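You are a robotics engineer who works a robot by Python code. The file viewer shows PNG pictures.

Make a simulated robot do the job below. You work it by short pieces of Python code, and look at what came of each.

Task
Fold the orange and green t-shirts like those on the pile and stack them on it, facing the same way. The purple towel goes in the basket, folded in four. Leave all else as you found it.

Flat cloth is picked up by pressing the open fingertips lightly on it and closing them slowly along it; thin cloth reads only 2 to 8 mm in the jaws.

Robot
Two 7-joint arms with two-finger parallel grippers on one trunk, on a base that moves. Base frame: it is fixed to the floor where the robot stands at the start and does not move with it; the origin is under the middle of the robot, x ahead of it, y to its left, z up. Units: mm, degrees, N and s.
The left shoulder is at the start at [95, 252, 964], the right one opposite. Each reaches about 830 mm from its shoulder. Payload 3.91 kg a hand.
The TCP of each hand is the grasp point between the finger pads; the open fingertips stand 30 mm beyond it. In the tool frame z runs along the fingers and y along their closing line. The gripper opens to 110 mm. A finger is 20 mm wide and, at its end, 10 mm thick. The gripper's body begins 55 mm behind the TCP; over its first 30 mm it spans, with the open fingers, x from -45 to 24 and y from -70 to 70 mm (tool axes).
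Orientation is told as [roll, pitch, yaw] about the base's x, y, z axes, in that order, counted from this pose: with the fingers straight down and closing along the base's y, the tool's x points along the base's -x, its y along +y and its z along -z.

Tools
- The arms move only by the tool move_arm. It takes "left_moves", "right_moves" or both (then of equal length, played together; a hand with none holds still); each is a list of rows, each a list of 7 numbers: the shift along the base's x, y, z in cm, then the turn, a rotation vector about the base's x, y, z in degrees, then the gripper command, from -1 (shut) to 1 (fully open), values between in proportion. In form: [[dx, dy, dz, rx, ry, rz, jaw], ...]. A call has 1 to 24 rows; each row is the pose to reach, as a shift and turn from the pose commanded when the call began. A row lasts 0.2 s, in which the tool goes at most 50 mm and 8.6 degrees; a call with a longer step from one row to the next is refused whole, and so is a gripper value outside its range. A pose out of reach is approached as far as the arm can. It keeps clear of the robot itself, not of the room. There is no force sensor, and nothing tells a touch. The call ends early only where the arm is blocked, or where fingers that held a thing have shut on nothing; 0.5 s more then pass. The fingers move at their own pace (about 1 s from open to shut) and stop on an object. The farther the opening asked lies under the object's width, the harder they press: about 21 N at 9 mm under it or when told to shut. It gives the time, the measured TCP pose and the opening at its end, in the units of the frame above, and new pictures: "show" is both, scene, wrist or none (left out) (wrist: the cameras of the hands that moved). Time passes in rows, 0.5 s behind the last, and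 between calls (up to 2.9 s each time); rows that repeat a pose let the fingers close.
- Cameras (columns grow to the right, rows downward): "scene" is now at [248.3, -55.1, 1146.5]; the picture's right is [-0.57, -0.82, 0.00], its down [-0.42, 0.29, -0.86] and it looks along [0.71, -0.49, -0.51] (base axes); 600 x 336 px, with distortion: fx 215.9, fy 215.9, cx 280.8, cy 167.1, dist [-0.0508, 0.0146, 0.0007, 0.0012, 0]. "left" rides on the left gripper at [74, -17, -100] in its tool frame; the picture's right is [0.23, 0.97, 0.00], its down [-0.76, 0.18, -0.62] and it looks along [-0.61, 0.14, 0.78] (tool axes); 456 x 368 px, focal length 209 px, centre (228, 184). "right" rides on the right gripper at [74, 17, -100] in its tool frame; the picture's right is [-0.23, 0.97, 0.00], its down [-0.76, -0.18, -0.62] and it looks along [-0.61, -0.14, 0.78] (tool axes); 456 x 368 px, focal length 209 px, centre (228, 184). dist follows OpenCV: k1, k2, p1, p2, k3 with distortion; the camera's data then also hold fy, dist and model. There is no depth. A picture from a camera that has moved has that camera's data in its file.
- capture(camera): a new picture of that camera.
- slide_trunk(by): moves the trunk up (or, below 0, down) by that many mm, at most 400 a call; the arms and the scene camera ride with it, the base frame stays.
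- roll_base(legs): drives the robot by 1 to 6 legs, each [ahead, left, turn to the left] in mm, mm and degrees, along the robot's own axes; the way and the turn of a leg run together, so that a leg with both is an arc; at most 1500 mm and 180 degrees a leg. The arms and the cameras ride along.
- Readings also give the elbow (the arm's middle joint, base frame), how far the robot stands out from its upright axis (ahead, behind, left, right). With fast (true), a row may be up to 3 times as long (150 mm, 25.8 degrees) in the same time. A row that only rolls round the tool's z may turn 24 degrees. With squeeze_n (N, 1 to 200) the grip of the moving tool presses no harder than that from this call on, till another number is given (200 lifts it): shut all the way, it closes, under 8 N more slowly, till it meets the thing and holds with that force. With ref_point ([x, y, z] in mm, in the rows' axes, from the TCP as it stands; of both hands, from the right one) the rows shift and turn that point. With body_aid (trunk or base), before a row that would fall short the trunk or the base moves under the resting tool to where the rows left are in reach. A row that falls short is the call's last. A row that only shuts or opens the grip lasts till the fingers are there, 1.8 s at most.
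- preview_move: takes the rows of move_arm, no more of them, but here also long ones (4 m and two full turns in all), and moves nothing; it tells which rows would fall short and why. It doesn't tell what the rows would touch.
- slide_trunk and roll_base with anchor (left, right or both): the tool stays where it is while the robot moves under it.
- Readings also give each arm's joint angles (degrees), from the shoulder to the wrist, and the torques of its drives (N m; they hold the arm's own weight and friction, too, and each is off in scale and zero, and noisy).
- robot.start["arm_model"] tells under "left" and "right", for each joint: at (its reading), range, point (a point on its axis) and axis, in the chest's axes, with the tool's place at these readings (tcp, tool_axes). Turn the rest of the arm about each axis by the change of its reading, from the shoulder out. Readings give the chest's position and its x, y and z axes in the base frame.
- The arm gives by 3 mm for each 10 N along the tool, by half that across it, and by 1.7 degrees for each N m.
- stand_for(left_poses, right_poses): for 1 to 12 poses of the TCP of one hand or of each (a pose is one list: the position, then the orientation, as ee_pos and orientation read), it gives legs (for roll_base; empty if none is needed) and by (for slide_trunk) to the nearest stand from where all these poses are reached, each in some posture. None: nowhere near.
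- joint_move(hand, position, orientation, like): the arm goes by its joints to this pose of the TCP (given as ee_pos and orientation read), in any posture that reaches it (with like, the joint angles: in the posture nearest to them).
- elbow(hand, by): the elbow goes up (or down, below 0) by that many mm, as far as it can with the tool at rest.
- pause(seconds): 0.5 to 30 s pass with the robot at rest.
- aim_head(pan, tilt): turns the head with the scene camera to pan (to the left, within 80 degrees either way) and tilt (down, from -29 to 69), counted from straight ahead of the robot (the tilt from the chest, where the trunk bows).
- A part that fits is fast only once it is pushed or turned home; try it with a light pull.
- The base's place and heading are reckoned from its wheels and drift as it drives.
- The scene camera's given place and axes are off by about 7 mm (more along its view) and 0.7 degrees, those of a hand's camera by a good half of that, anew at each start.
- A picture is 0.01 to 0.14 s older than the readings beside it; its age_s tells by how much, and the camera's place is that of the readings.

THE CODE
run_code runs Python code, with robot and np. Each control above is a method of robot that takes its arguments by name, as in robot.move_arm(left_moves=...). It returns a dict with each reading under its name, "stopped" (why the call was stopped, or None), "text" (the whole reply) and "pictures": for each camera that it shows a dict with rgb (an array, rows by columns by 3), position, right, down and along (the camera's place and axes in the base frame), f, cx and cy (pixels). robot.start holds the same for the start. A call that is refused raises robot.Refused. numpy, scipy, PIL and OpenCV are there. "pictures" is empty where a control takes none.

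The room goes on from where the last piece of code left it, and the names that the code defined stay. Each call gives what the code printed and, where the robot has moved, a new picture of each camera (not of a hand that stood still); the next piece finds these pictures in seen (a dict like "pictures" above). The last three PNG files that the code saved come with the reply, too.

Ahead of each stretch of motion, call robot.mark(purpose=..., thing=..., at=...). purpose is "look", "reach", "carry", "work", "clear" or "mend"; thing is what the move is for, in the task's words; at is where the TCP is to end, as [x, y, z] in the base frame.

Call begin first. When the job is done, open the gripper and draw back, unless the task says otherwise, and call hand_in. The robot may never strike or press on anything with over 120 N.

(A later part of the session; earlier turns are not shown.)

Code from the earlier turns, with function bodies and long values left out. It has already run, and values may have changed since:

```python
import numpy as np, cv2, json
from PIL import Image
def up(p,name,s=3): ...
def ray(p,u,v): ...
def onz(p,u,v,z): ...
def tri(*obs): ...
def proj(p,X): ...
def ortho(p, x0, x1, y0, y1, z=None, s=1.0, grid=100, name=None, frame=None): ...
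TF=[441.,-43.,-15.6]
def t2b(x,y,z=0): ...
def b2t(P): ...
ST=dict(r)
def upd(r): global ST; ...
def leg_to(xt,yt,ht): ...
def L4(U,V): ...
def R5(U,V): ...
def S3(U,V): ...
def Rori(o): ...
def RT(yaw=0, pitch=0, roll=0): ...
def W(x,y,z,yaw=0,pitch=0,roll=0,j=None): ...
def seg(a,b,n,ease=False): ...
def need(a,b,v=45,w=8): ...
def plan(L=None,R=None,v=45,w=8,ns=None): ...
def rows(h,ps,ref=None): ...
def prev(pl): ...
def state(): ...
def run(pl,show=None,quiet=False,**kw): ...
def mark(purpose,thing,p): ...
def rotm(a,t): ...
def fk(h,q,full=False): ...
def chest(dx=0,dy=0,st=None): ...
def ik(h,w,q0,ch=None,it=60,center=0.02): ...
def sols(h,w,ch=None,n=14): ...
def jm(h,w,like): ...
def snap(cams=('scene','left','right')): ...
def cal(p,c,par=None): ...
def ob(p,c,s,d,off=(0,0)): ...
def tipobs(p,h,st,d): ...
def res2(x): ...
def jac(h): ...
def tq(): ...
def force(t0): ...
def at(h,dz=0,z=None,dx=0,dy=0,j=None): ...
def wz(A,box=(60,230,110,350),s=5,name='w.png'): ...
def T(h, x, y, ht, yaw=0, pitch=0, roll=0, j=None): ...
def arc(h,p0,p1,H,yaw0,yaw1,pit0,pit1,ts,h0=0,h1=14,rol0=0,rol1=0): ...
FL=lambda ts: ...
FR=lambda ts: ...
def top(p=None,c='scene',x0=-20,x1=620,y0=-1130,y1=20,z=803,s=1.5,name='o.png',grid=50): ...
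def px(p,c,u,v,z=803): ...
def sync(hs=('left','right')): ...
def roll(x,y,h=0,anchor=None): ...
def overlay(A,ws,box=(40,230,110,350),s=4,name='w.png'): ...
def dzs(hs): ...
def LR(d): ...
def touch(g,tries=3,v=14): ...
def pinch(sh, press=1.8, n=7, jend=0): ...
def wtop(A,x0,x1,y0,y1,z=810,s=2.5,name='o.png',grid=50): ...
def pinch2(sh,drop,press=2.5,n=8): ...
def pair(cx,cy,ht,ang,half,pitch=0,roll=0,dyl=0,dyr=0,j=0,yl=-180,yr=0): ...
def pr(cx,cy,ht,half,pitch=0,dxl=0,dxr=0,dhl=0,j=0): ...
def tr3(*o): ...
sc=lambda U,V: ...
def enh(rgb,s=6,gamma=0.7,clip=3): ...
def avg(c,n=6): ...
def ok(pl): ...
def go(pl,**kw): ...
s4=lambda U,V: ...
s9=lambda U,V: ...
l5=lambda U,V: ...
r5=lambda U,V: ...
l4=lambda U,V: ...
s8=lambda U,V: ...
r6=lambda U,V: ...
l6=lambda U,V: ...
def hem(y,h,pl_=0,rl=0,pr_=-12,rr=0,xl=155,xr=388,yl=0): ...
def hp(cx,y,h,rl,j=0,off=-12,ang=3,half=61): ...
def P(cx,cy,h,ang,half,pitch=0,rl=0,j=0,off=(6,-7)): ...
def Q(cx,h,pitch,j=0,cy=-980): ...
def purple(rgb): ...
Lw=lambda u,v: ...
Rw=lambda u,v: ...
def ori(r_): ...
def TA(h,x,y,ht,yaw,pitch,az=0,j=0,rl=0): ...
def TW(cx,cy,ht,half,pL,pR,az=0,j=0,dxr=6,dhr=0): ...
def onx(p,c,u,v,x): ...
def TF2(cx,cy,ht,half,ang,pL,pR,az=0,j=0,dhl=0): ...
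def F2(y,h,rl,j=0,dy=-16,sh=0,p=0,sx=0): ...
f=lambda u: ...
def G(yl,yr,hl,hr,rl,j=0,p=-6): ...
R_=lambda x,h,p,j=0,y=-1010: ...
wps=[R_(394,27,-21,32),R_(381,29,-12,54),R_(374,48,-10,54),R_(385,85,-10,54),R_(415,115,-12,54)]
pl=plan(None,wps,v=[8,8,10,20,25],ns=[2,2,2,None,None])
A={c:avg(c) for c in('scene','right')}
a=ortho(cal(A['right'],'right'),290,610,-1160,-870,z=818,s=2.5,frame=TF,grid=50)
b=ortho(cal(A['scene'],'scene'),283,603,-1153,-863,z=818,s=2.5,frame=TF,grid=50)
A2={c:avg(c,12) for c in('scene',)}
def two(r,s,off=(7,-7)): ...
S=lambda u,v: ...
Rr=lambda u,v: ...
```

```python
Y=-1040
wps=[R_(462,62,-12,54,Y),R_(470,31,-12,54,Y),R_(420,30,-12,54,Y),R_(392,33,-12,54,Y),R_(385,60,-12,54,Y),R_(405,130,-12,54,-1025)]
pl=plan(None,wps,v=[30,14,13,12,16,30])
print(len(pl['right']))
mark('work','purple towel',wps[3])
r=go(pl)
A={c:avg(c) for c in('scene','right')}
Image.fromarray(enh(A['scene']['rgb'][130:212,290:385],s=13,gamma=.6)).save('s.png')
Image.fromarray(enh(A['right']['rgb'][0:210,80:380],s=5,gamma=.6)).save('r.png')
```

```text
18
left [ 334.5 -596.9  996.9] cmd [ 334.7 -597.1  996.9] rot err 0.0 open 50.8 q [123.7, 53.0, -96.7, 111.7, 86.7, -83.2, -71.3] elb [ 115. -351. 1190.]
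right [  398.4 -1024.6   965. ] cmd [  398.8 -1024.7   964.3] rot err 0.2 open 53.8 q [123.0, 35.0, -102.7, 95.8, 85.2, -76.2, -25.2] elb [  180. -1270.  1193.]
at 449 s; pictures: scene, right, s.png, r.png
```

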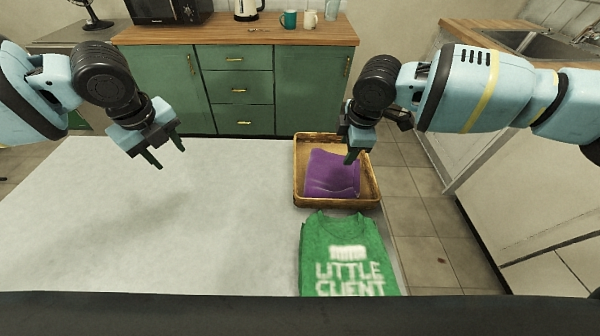

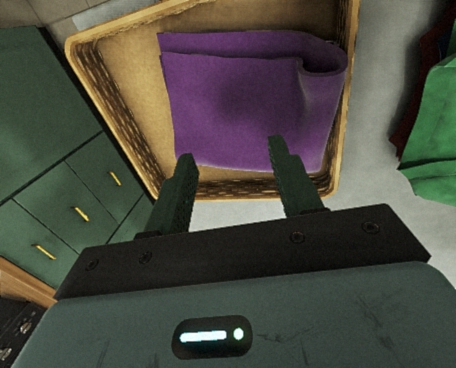

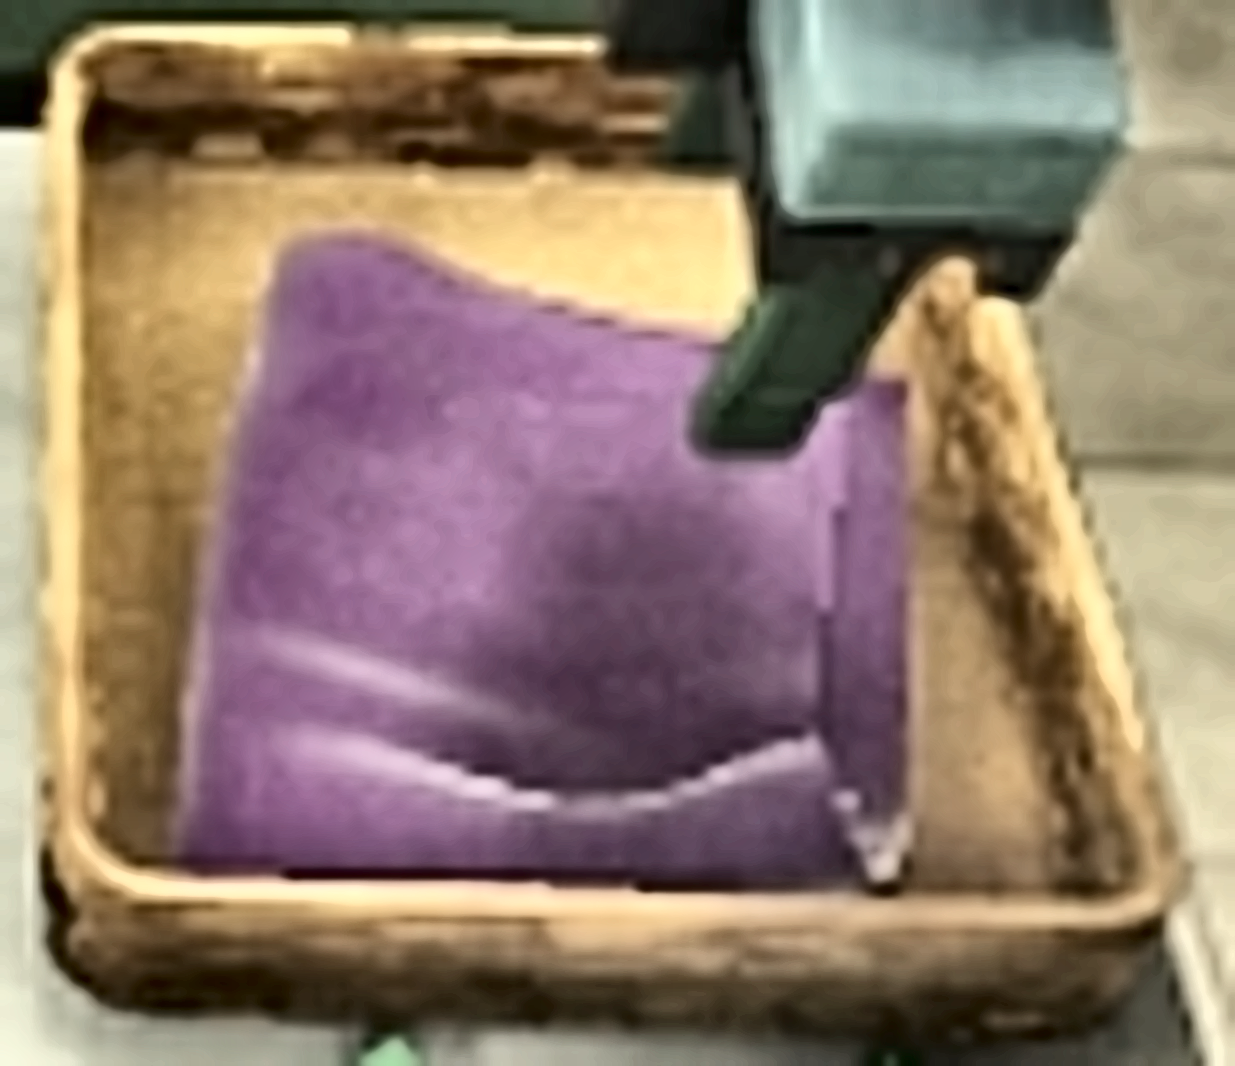

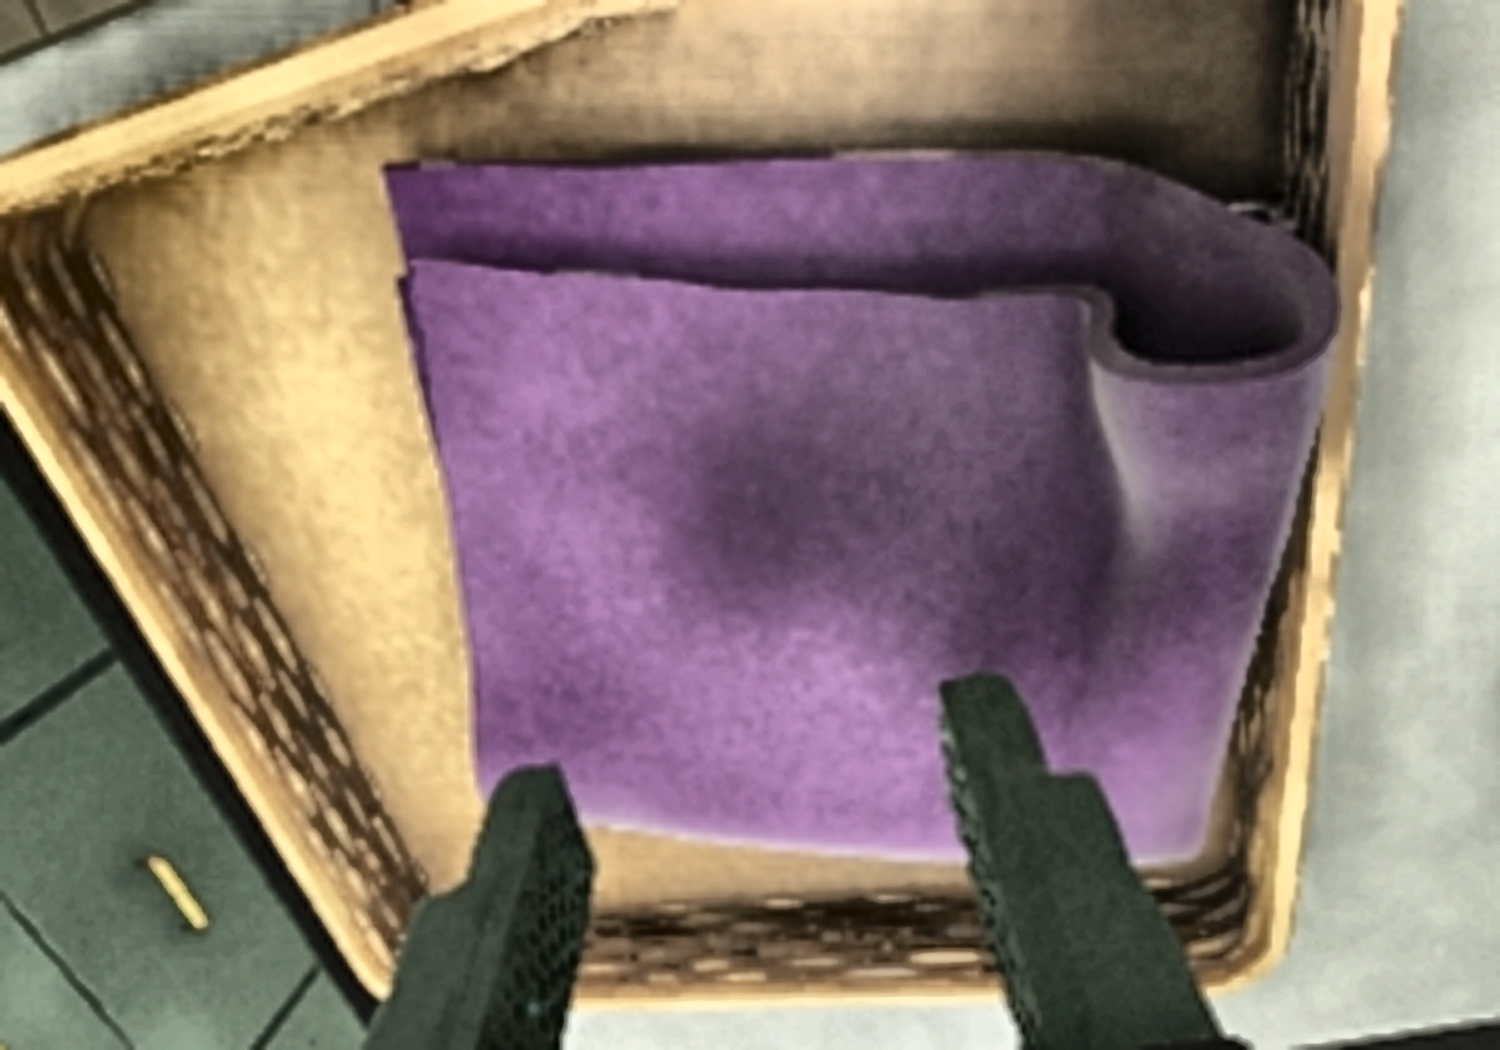

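```python
a=ortho(cal(A['right'],'right'),290,610,-1160,-870,z=820,s=2.5,frame=TF,grid=50)
b=ortho(cal(A['scene'],'scene'),283,603,-1153,-863,z=820,s=2.5,frame=TF,grid=50)
Image.fromarray(np.hstack([enh(a,1),enh(b,1)])).save('o.png')
Rr=lambda u,v:(80+u/5-.5,v/5-.5)
print('far right 2nd',two(Rr(385,168),S(908,380)))
print('loop top',two(Rr(1130,372),S(818,742)))
print('loop near',two(Rr(1335,300),S(882,872)))
```

```text
far right 2nd (np.float64(0.7), array([  485.5, -1110.3,   818. ]), array([  486.1, -1109.9,   818. ]))
loop top (np.float64(0.8), array([  348.3, -1048.8,   859. ]), array([  348.7, -1048.1,   859. ]))
loop near (np.float64(2.3), array([  318.6, -1052.3,   860. ]), array([  317. , -1053.9,   860. ]))
at 449 s; pictures: o.png
```

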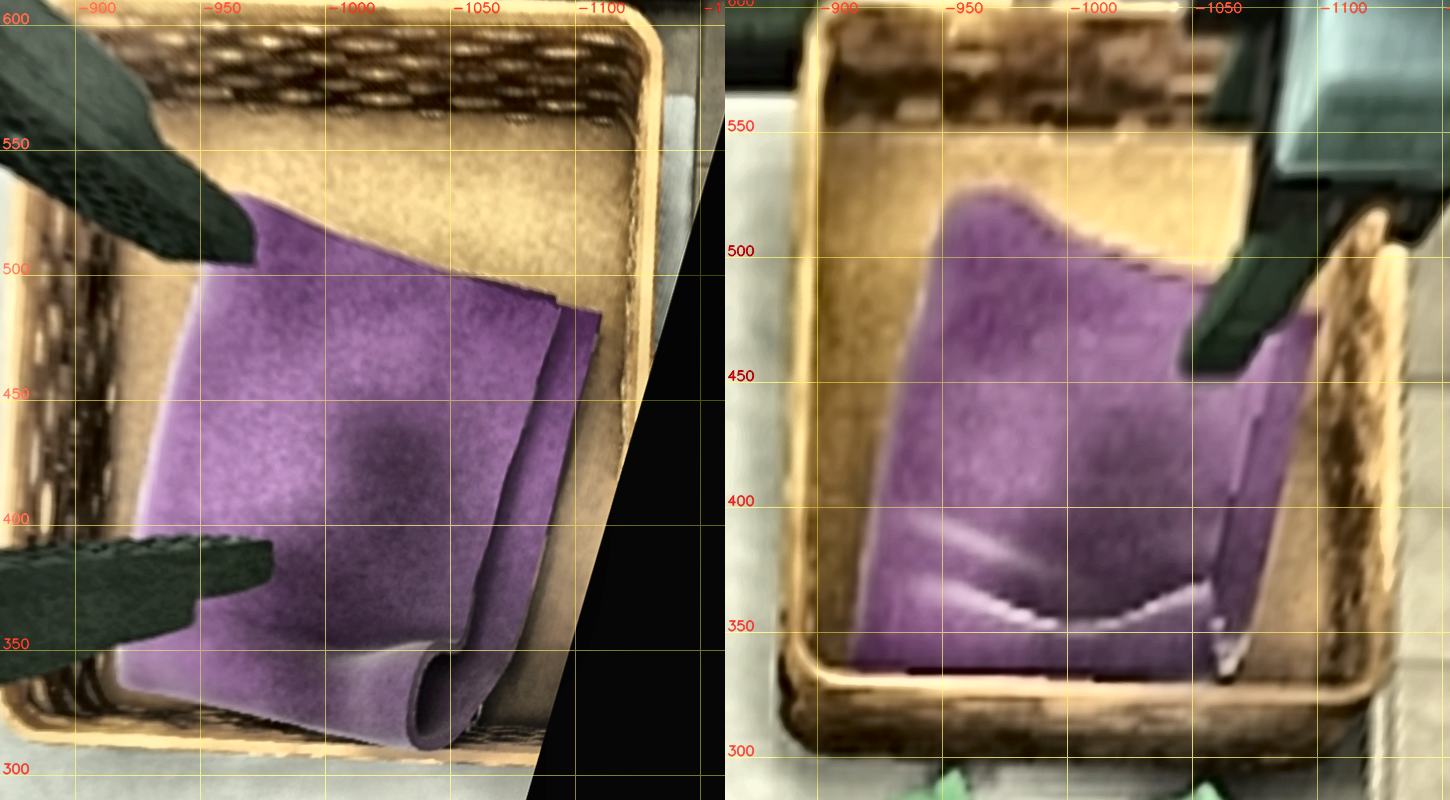

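```python
D=lambda x,y,h,az,p=0,j=54:TA('right',x,y,h,90,p,az,j)
dn=[D(432,-1029,70,-11,-3),D(440,-1030,30,-12),D(440,-1030,17,-12)]
drag=[D(481,-1017,16,-1),D(481,-1017,40,-1)]
print(ok(plan(None,dn+drag)))
mark('mend','purple towel',drag[0])
r=go(plan(None,dn,v=[30,20,7]))
print(ST['right_joint torques'])
A={c:avg(c) for c in('right',)}
Image.fromarray(enh(A['right']['rgb'][0:260,80:380],s=4,gamma=.6)).save('r.png')
```

```text
True
left [ 333.7 -596.9  997.1] cmd [ 334.7 -597.1  996.9] rot err 0.1 open 50.8 q [123.6, 53.0, -96.8, 111.7, 86.7, -83.2, -71.3] elb [ 115. -351. 1190.]
right [  440.  -1029.8   854.4] cmd [  440. -1030.   852.] rot err 0.3 open 53.5 q [110.1, 24.4, -103.4, 68.0, 92.1, -74.1, -34.4] elb [  206. -1214.  1127.]
[18.82, 0.57, 6.06, -0.1, -0.05, 0.34, 0.04]
at 451 s; pictures: scene, right, r.png
```

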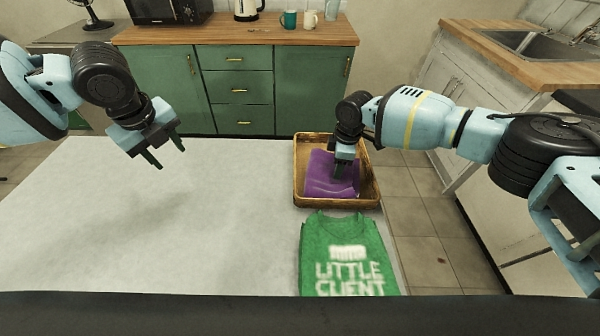

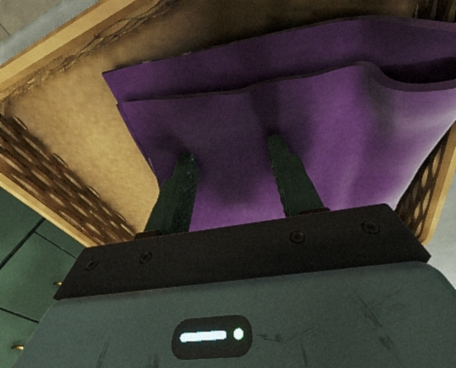

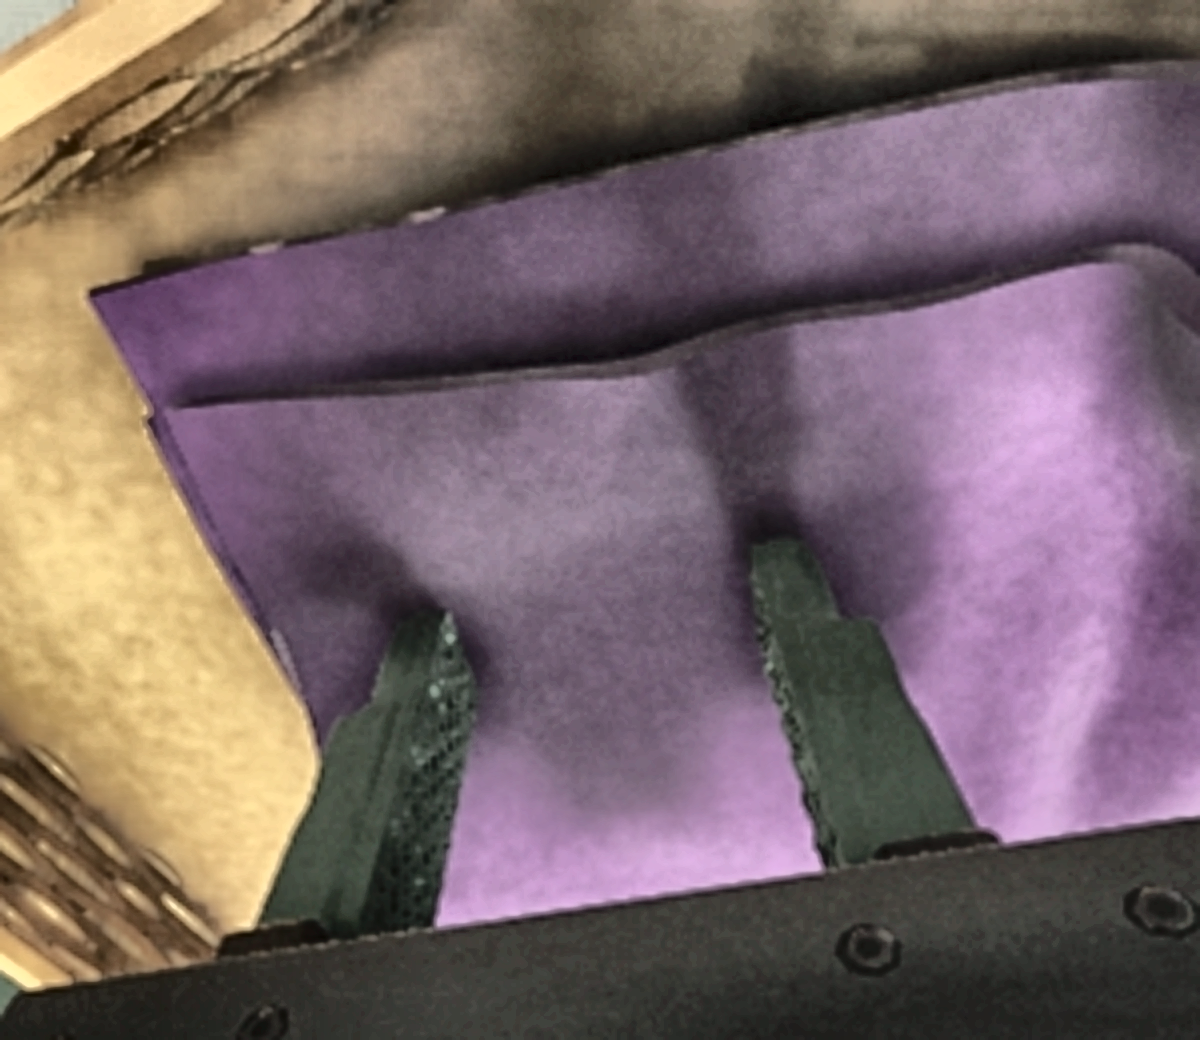

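```python
r=go(plan(None,[D(448,-1028,19,-10),D(481,-1017,19,-1)],v=[8,8]))
A={c:avg(c) for c in('scene','right')}
Image.fromarray(enh(A['scene']['rgb'][130:212,290:385],s=13,gamma=.6)).save('s.png')
Image.fromarray(enh(A['right']['rgb'][0:260,40:456],s=3,gamma=.6)).save('r.png')
```

```text
left [ 333.8 -597.   997.1] cmd [ 334.7 -597.1  996.9] rot err 0.1 open 50.8 q [123.6, 53.0, -96.8, 111.7, 86.7, -83.2, -71.3] elb [ 115. -351. 1190.]
right [  480.4 -1016.8   855.7] cmd [  481. -1017.   854.] rot err 0.3 open 53.5 q [108.3, 15.3, -101.0, 49.9, 93.6, -76.6, -54.0] elb [  219. -1163.  1116.]
at 453 s; pictures: scene, right, s.png, r.png
```

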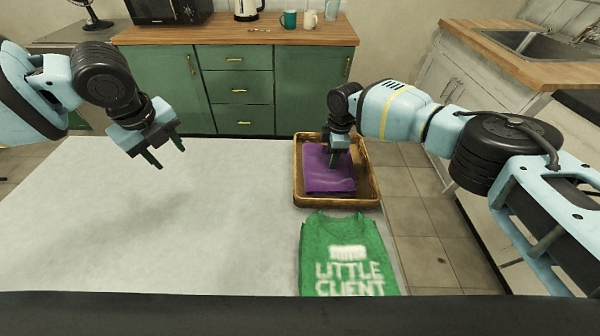

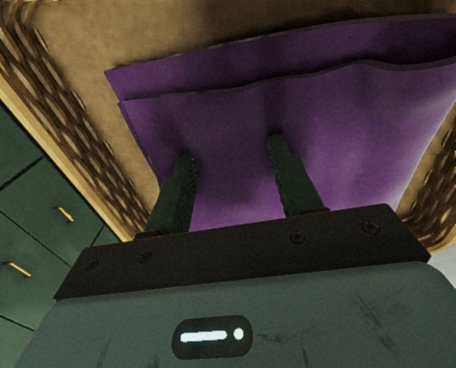

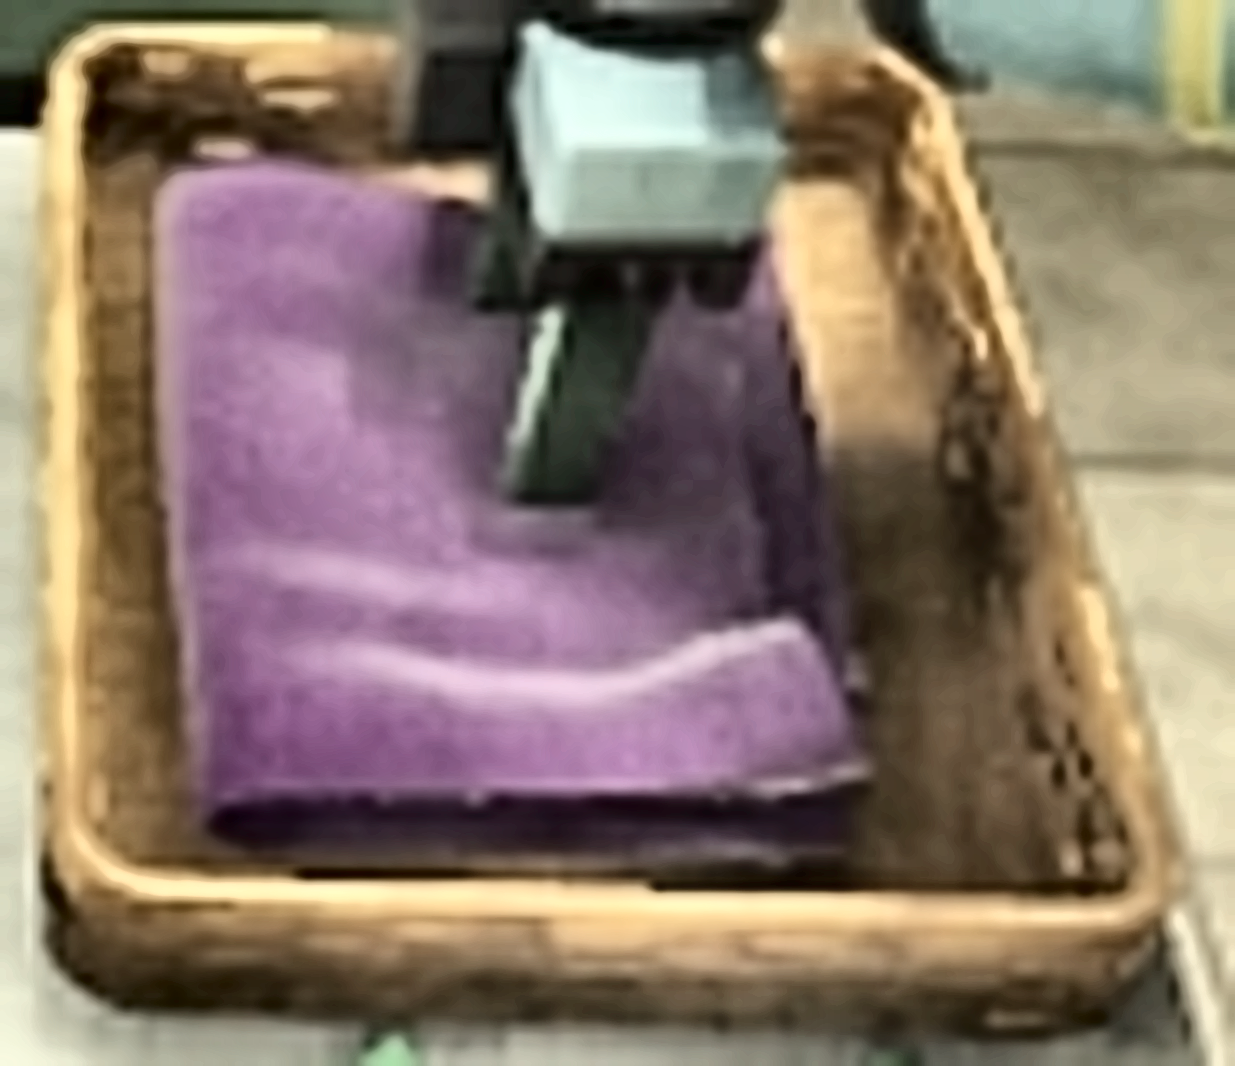

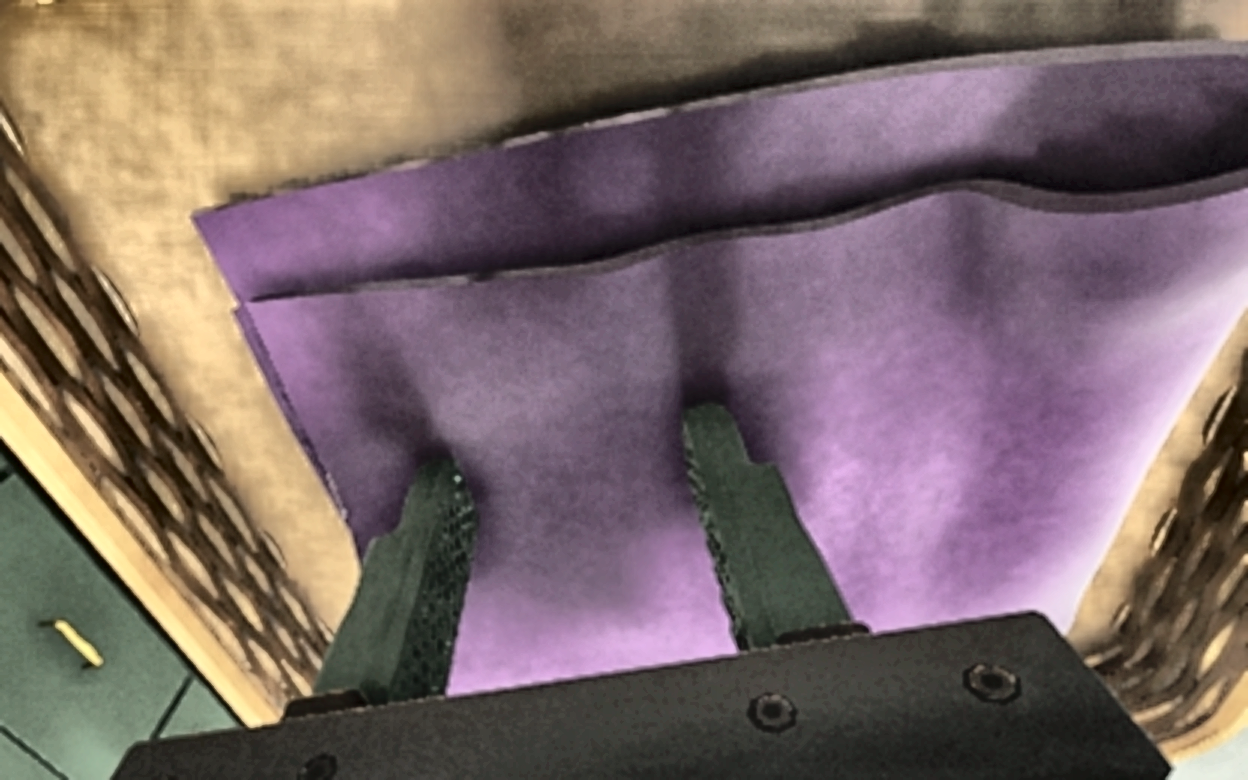

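```python
wps=[D(480,-1017,45,-1),D(455,-1015,100,-2,-6,70),D(415,-1010,145,-3,-12,85)]
mark('clear','purple towel',wps[-1])
r=go(plan(None,wps,v=[12,30,35]))
A={c:avg(c) for c in('scene','right')}
a=ortho(cal(A['right'],'right'),290,610,-1160,-870,z=822,s=2.5,frame=TF,grid=50)
b=ortho(cal(A['scene'],'scene'),283,603,-1153,-863,z=822,s=2.5,frame=TF,grid=50)
Image.fromarray(np.hstack([enh(a,1),enh(b,1)])).save('o.png')
Image.fromarray(enh(A['scene']['rgb'][130:212,290:385],s=13,gamma=.6)).save('s.png')
Image.fromarray(enh(A['right']['rgb'][0:210,80:380],s=5,gamma=.6)).save('r.png')
```

```text
left [ 334.  -597.   996.9] cmd [ 334.7 -597.1  996.9] rot err 0.0 open 50.8 q [123.5, 53.0, -96.8, 111.7, 86.6, -83.1, -71.3] elb [ 115. -351. 1190.]
right [  408.1 -1009.3   979.6] cmd [  408.8 -1009.7   979.3] rot err 0.3 open 85.0 q [123.8, 32.0, -102.0, 92.8, 86.4, -77.1, -25.7] elb [  187. -1255.  1201.]
at 455 s; pictures: scene, right, o.png, s.png, r.png
```

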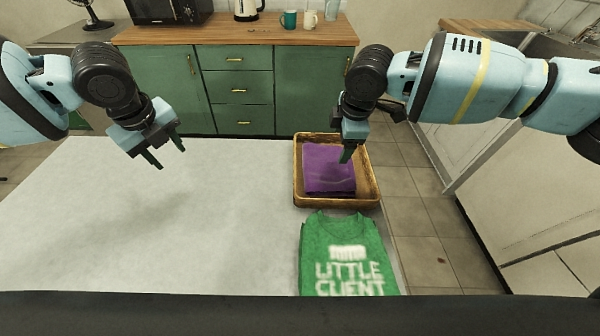

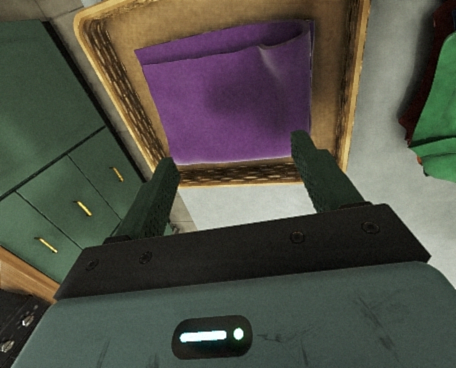

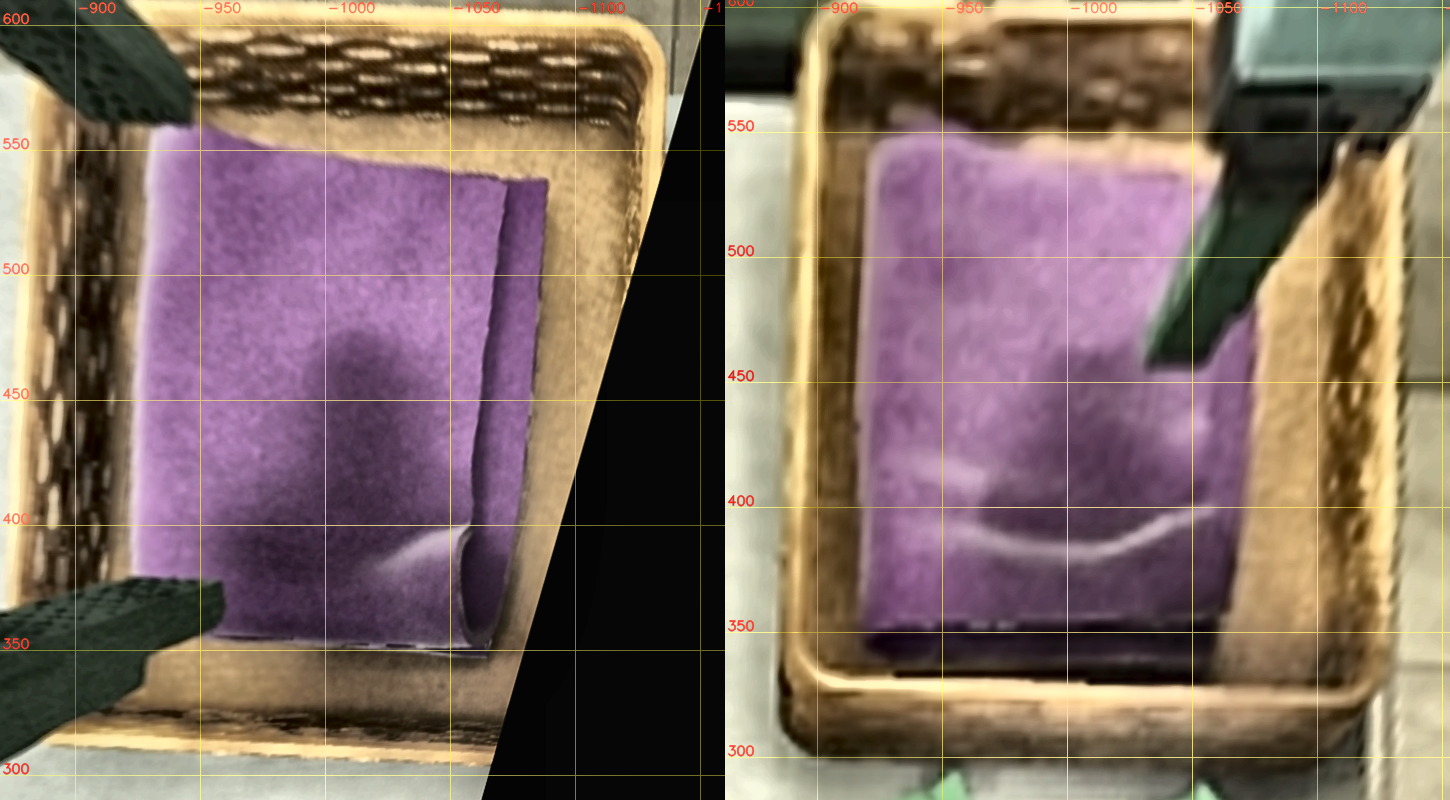

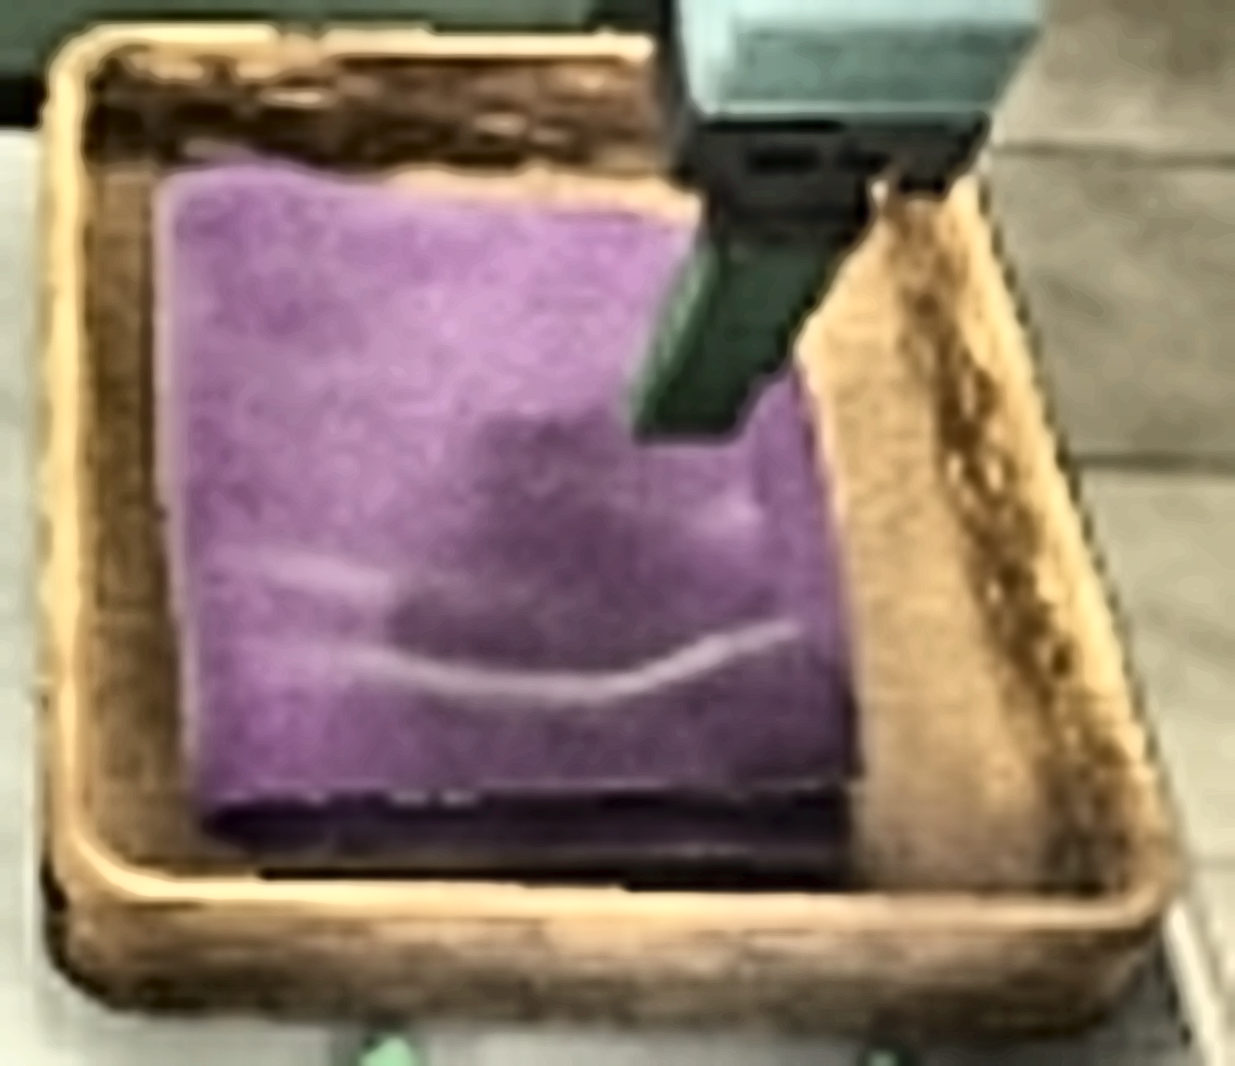

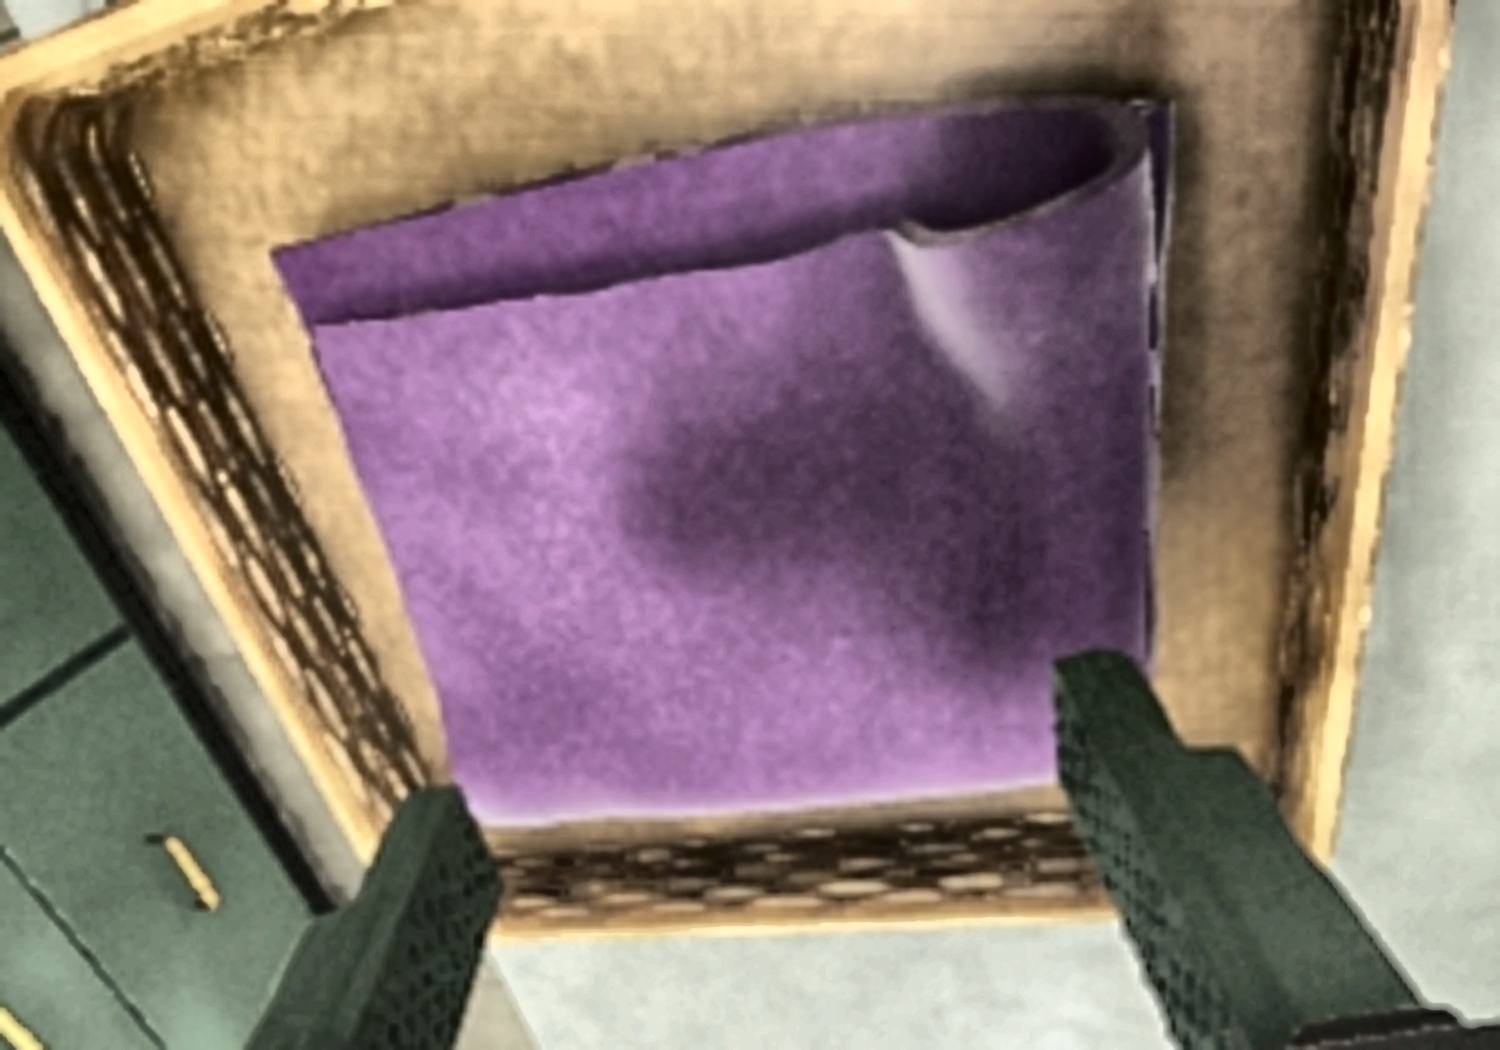

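```python
print('bulge',two(Rr(912,238),S(797,628)))
wps=[D(350,-1020,225,-3,-10,110),D(250,-1040,285,-3,-8,110)]
mark('clear','purple towel',wps[-1])
r=go(plan(None,wps,v=[42,40]))
A={c:avg(c) for c in('scene','right')}
Image.fromarray(cv2.resize(A['scene']['rgb'],None,fx=2.5,fy=2.5,interpolation=cv2.INTER_CUBIC)).save('s.png')
Image.fromarray(enh(A['right']['rgb'][0:240],s=3.2,gamma=.7,clip=2)).save('r.png')
Image.fromarray(enh(ortho(cal(A['right'],'right'),-30,340,-1150,-820,z=895,s=2.5,frame=TF,grid=50),1,clip=2)).save('o.png')
```

```text
bulge (np.float64(1.4), array([  394.3, -1057.3,   839. ]), array([  393.4, -1058.4,   839. ]))
left [ 334.9 -596.9  996.5] cmd [ 334.7 -597.1  996.9] rot err 0.0 open 50.8 q [123.6, 53.0, -96.8, 111.7, 86.7, -83.2, -71.3] elb [ 115. -351. 1190.]
right [  245.8 -1039.7  1119.6] cmd [  245.8 -1039.8  1119.7] rot err 0.2 open 110.0 q [142.1, 47.2, -93.3, 121.8, 106.9, -92.6, -12.3] elb [  114. -1327.  1271.]
at 457 s; pictures: scene, right, s.png, r.png, o.png
```

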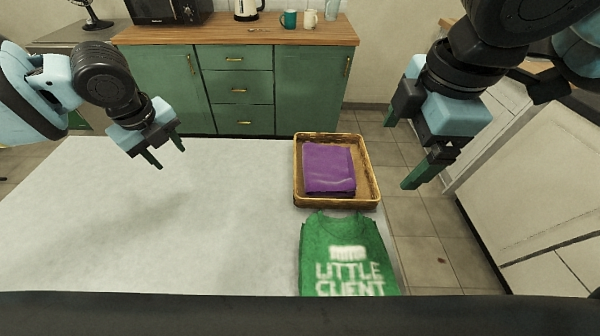

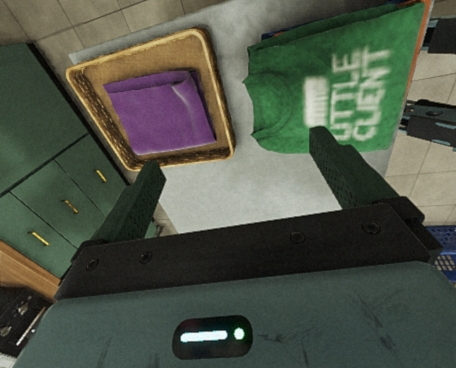

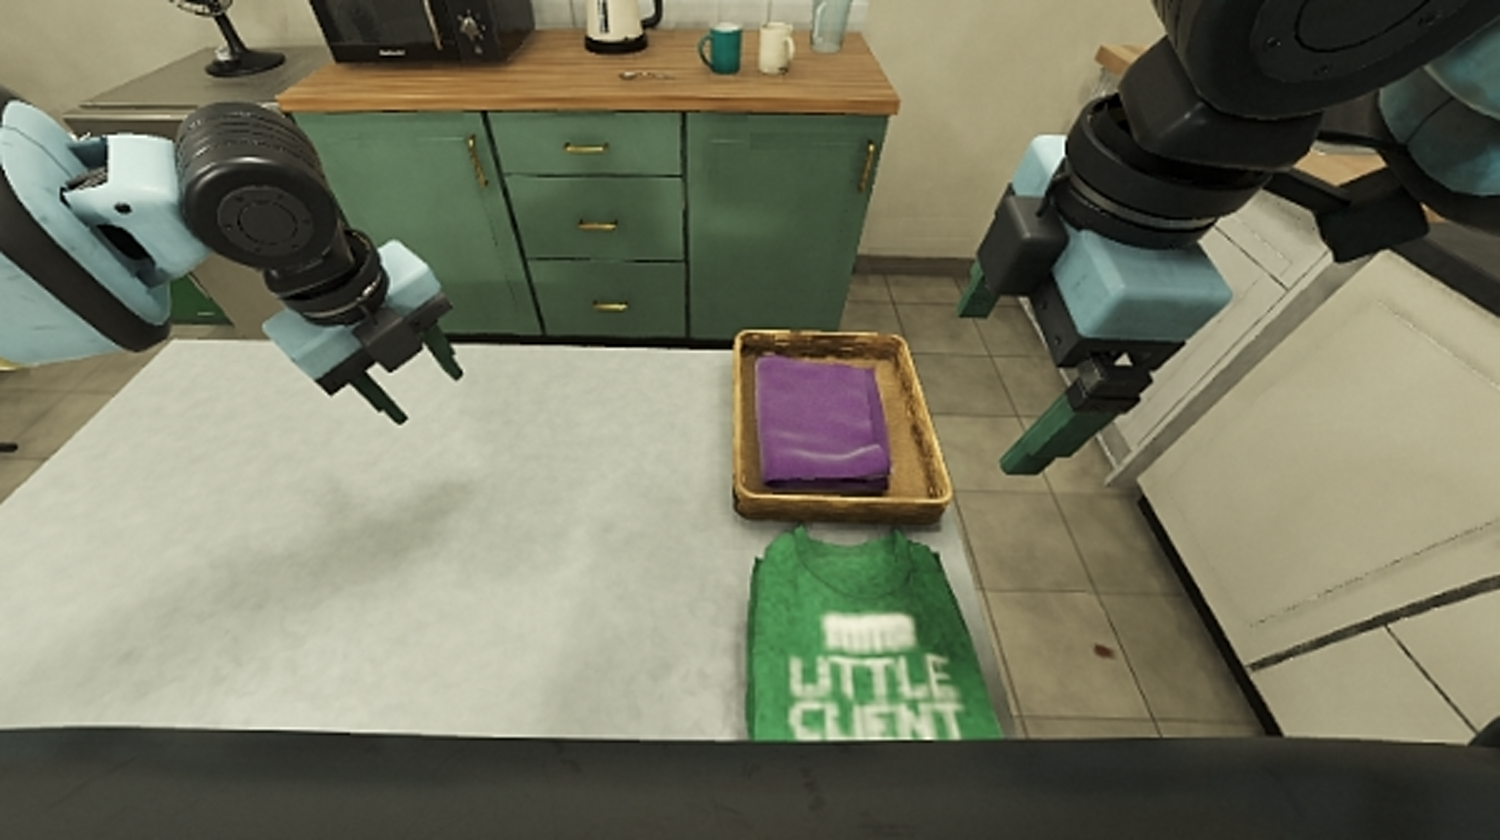

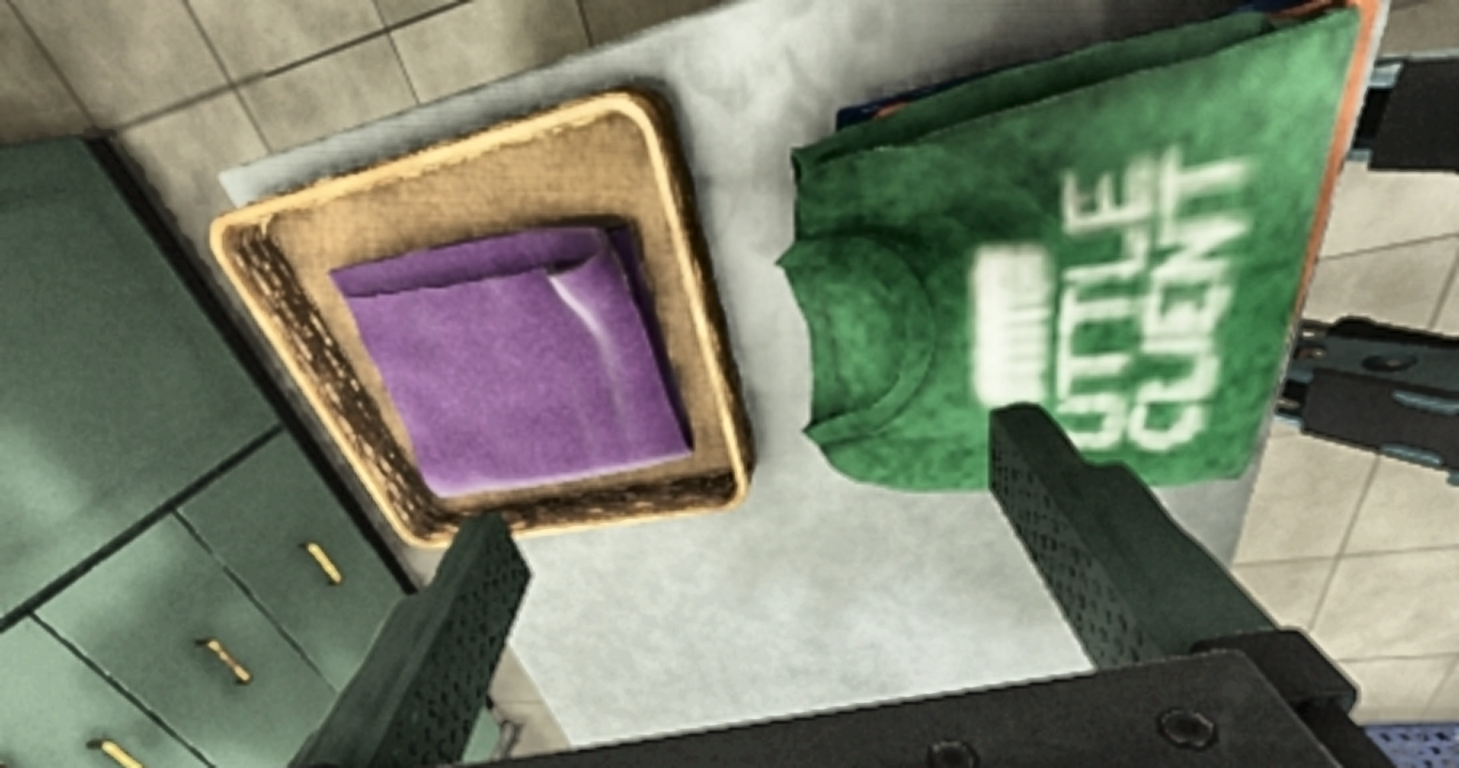

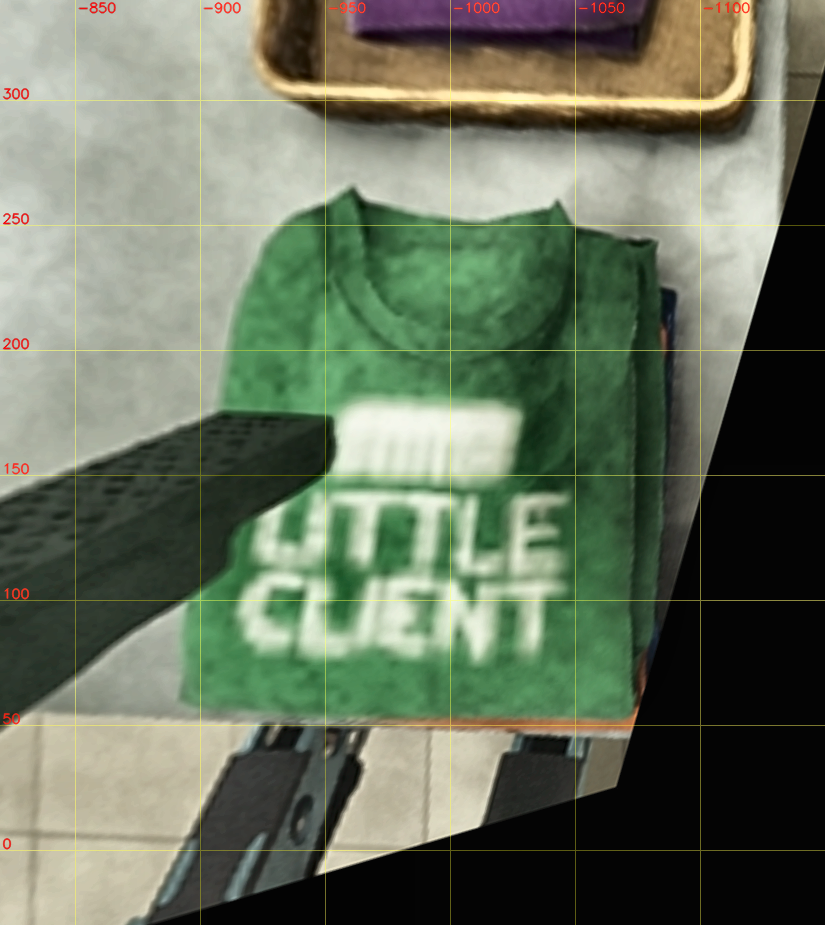

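Request:
hand_in()

```text
Handed in.
```

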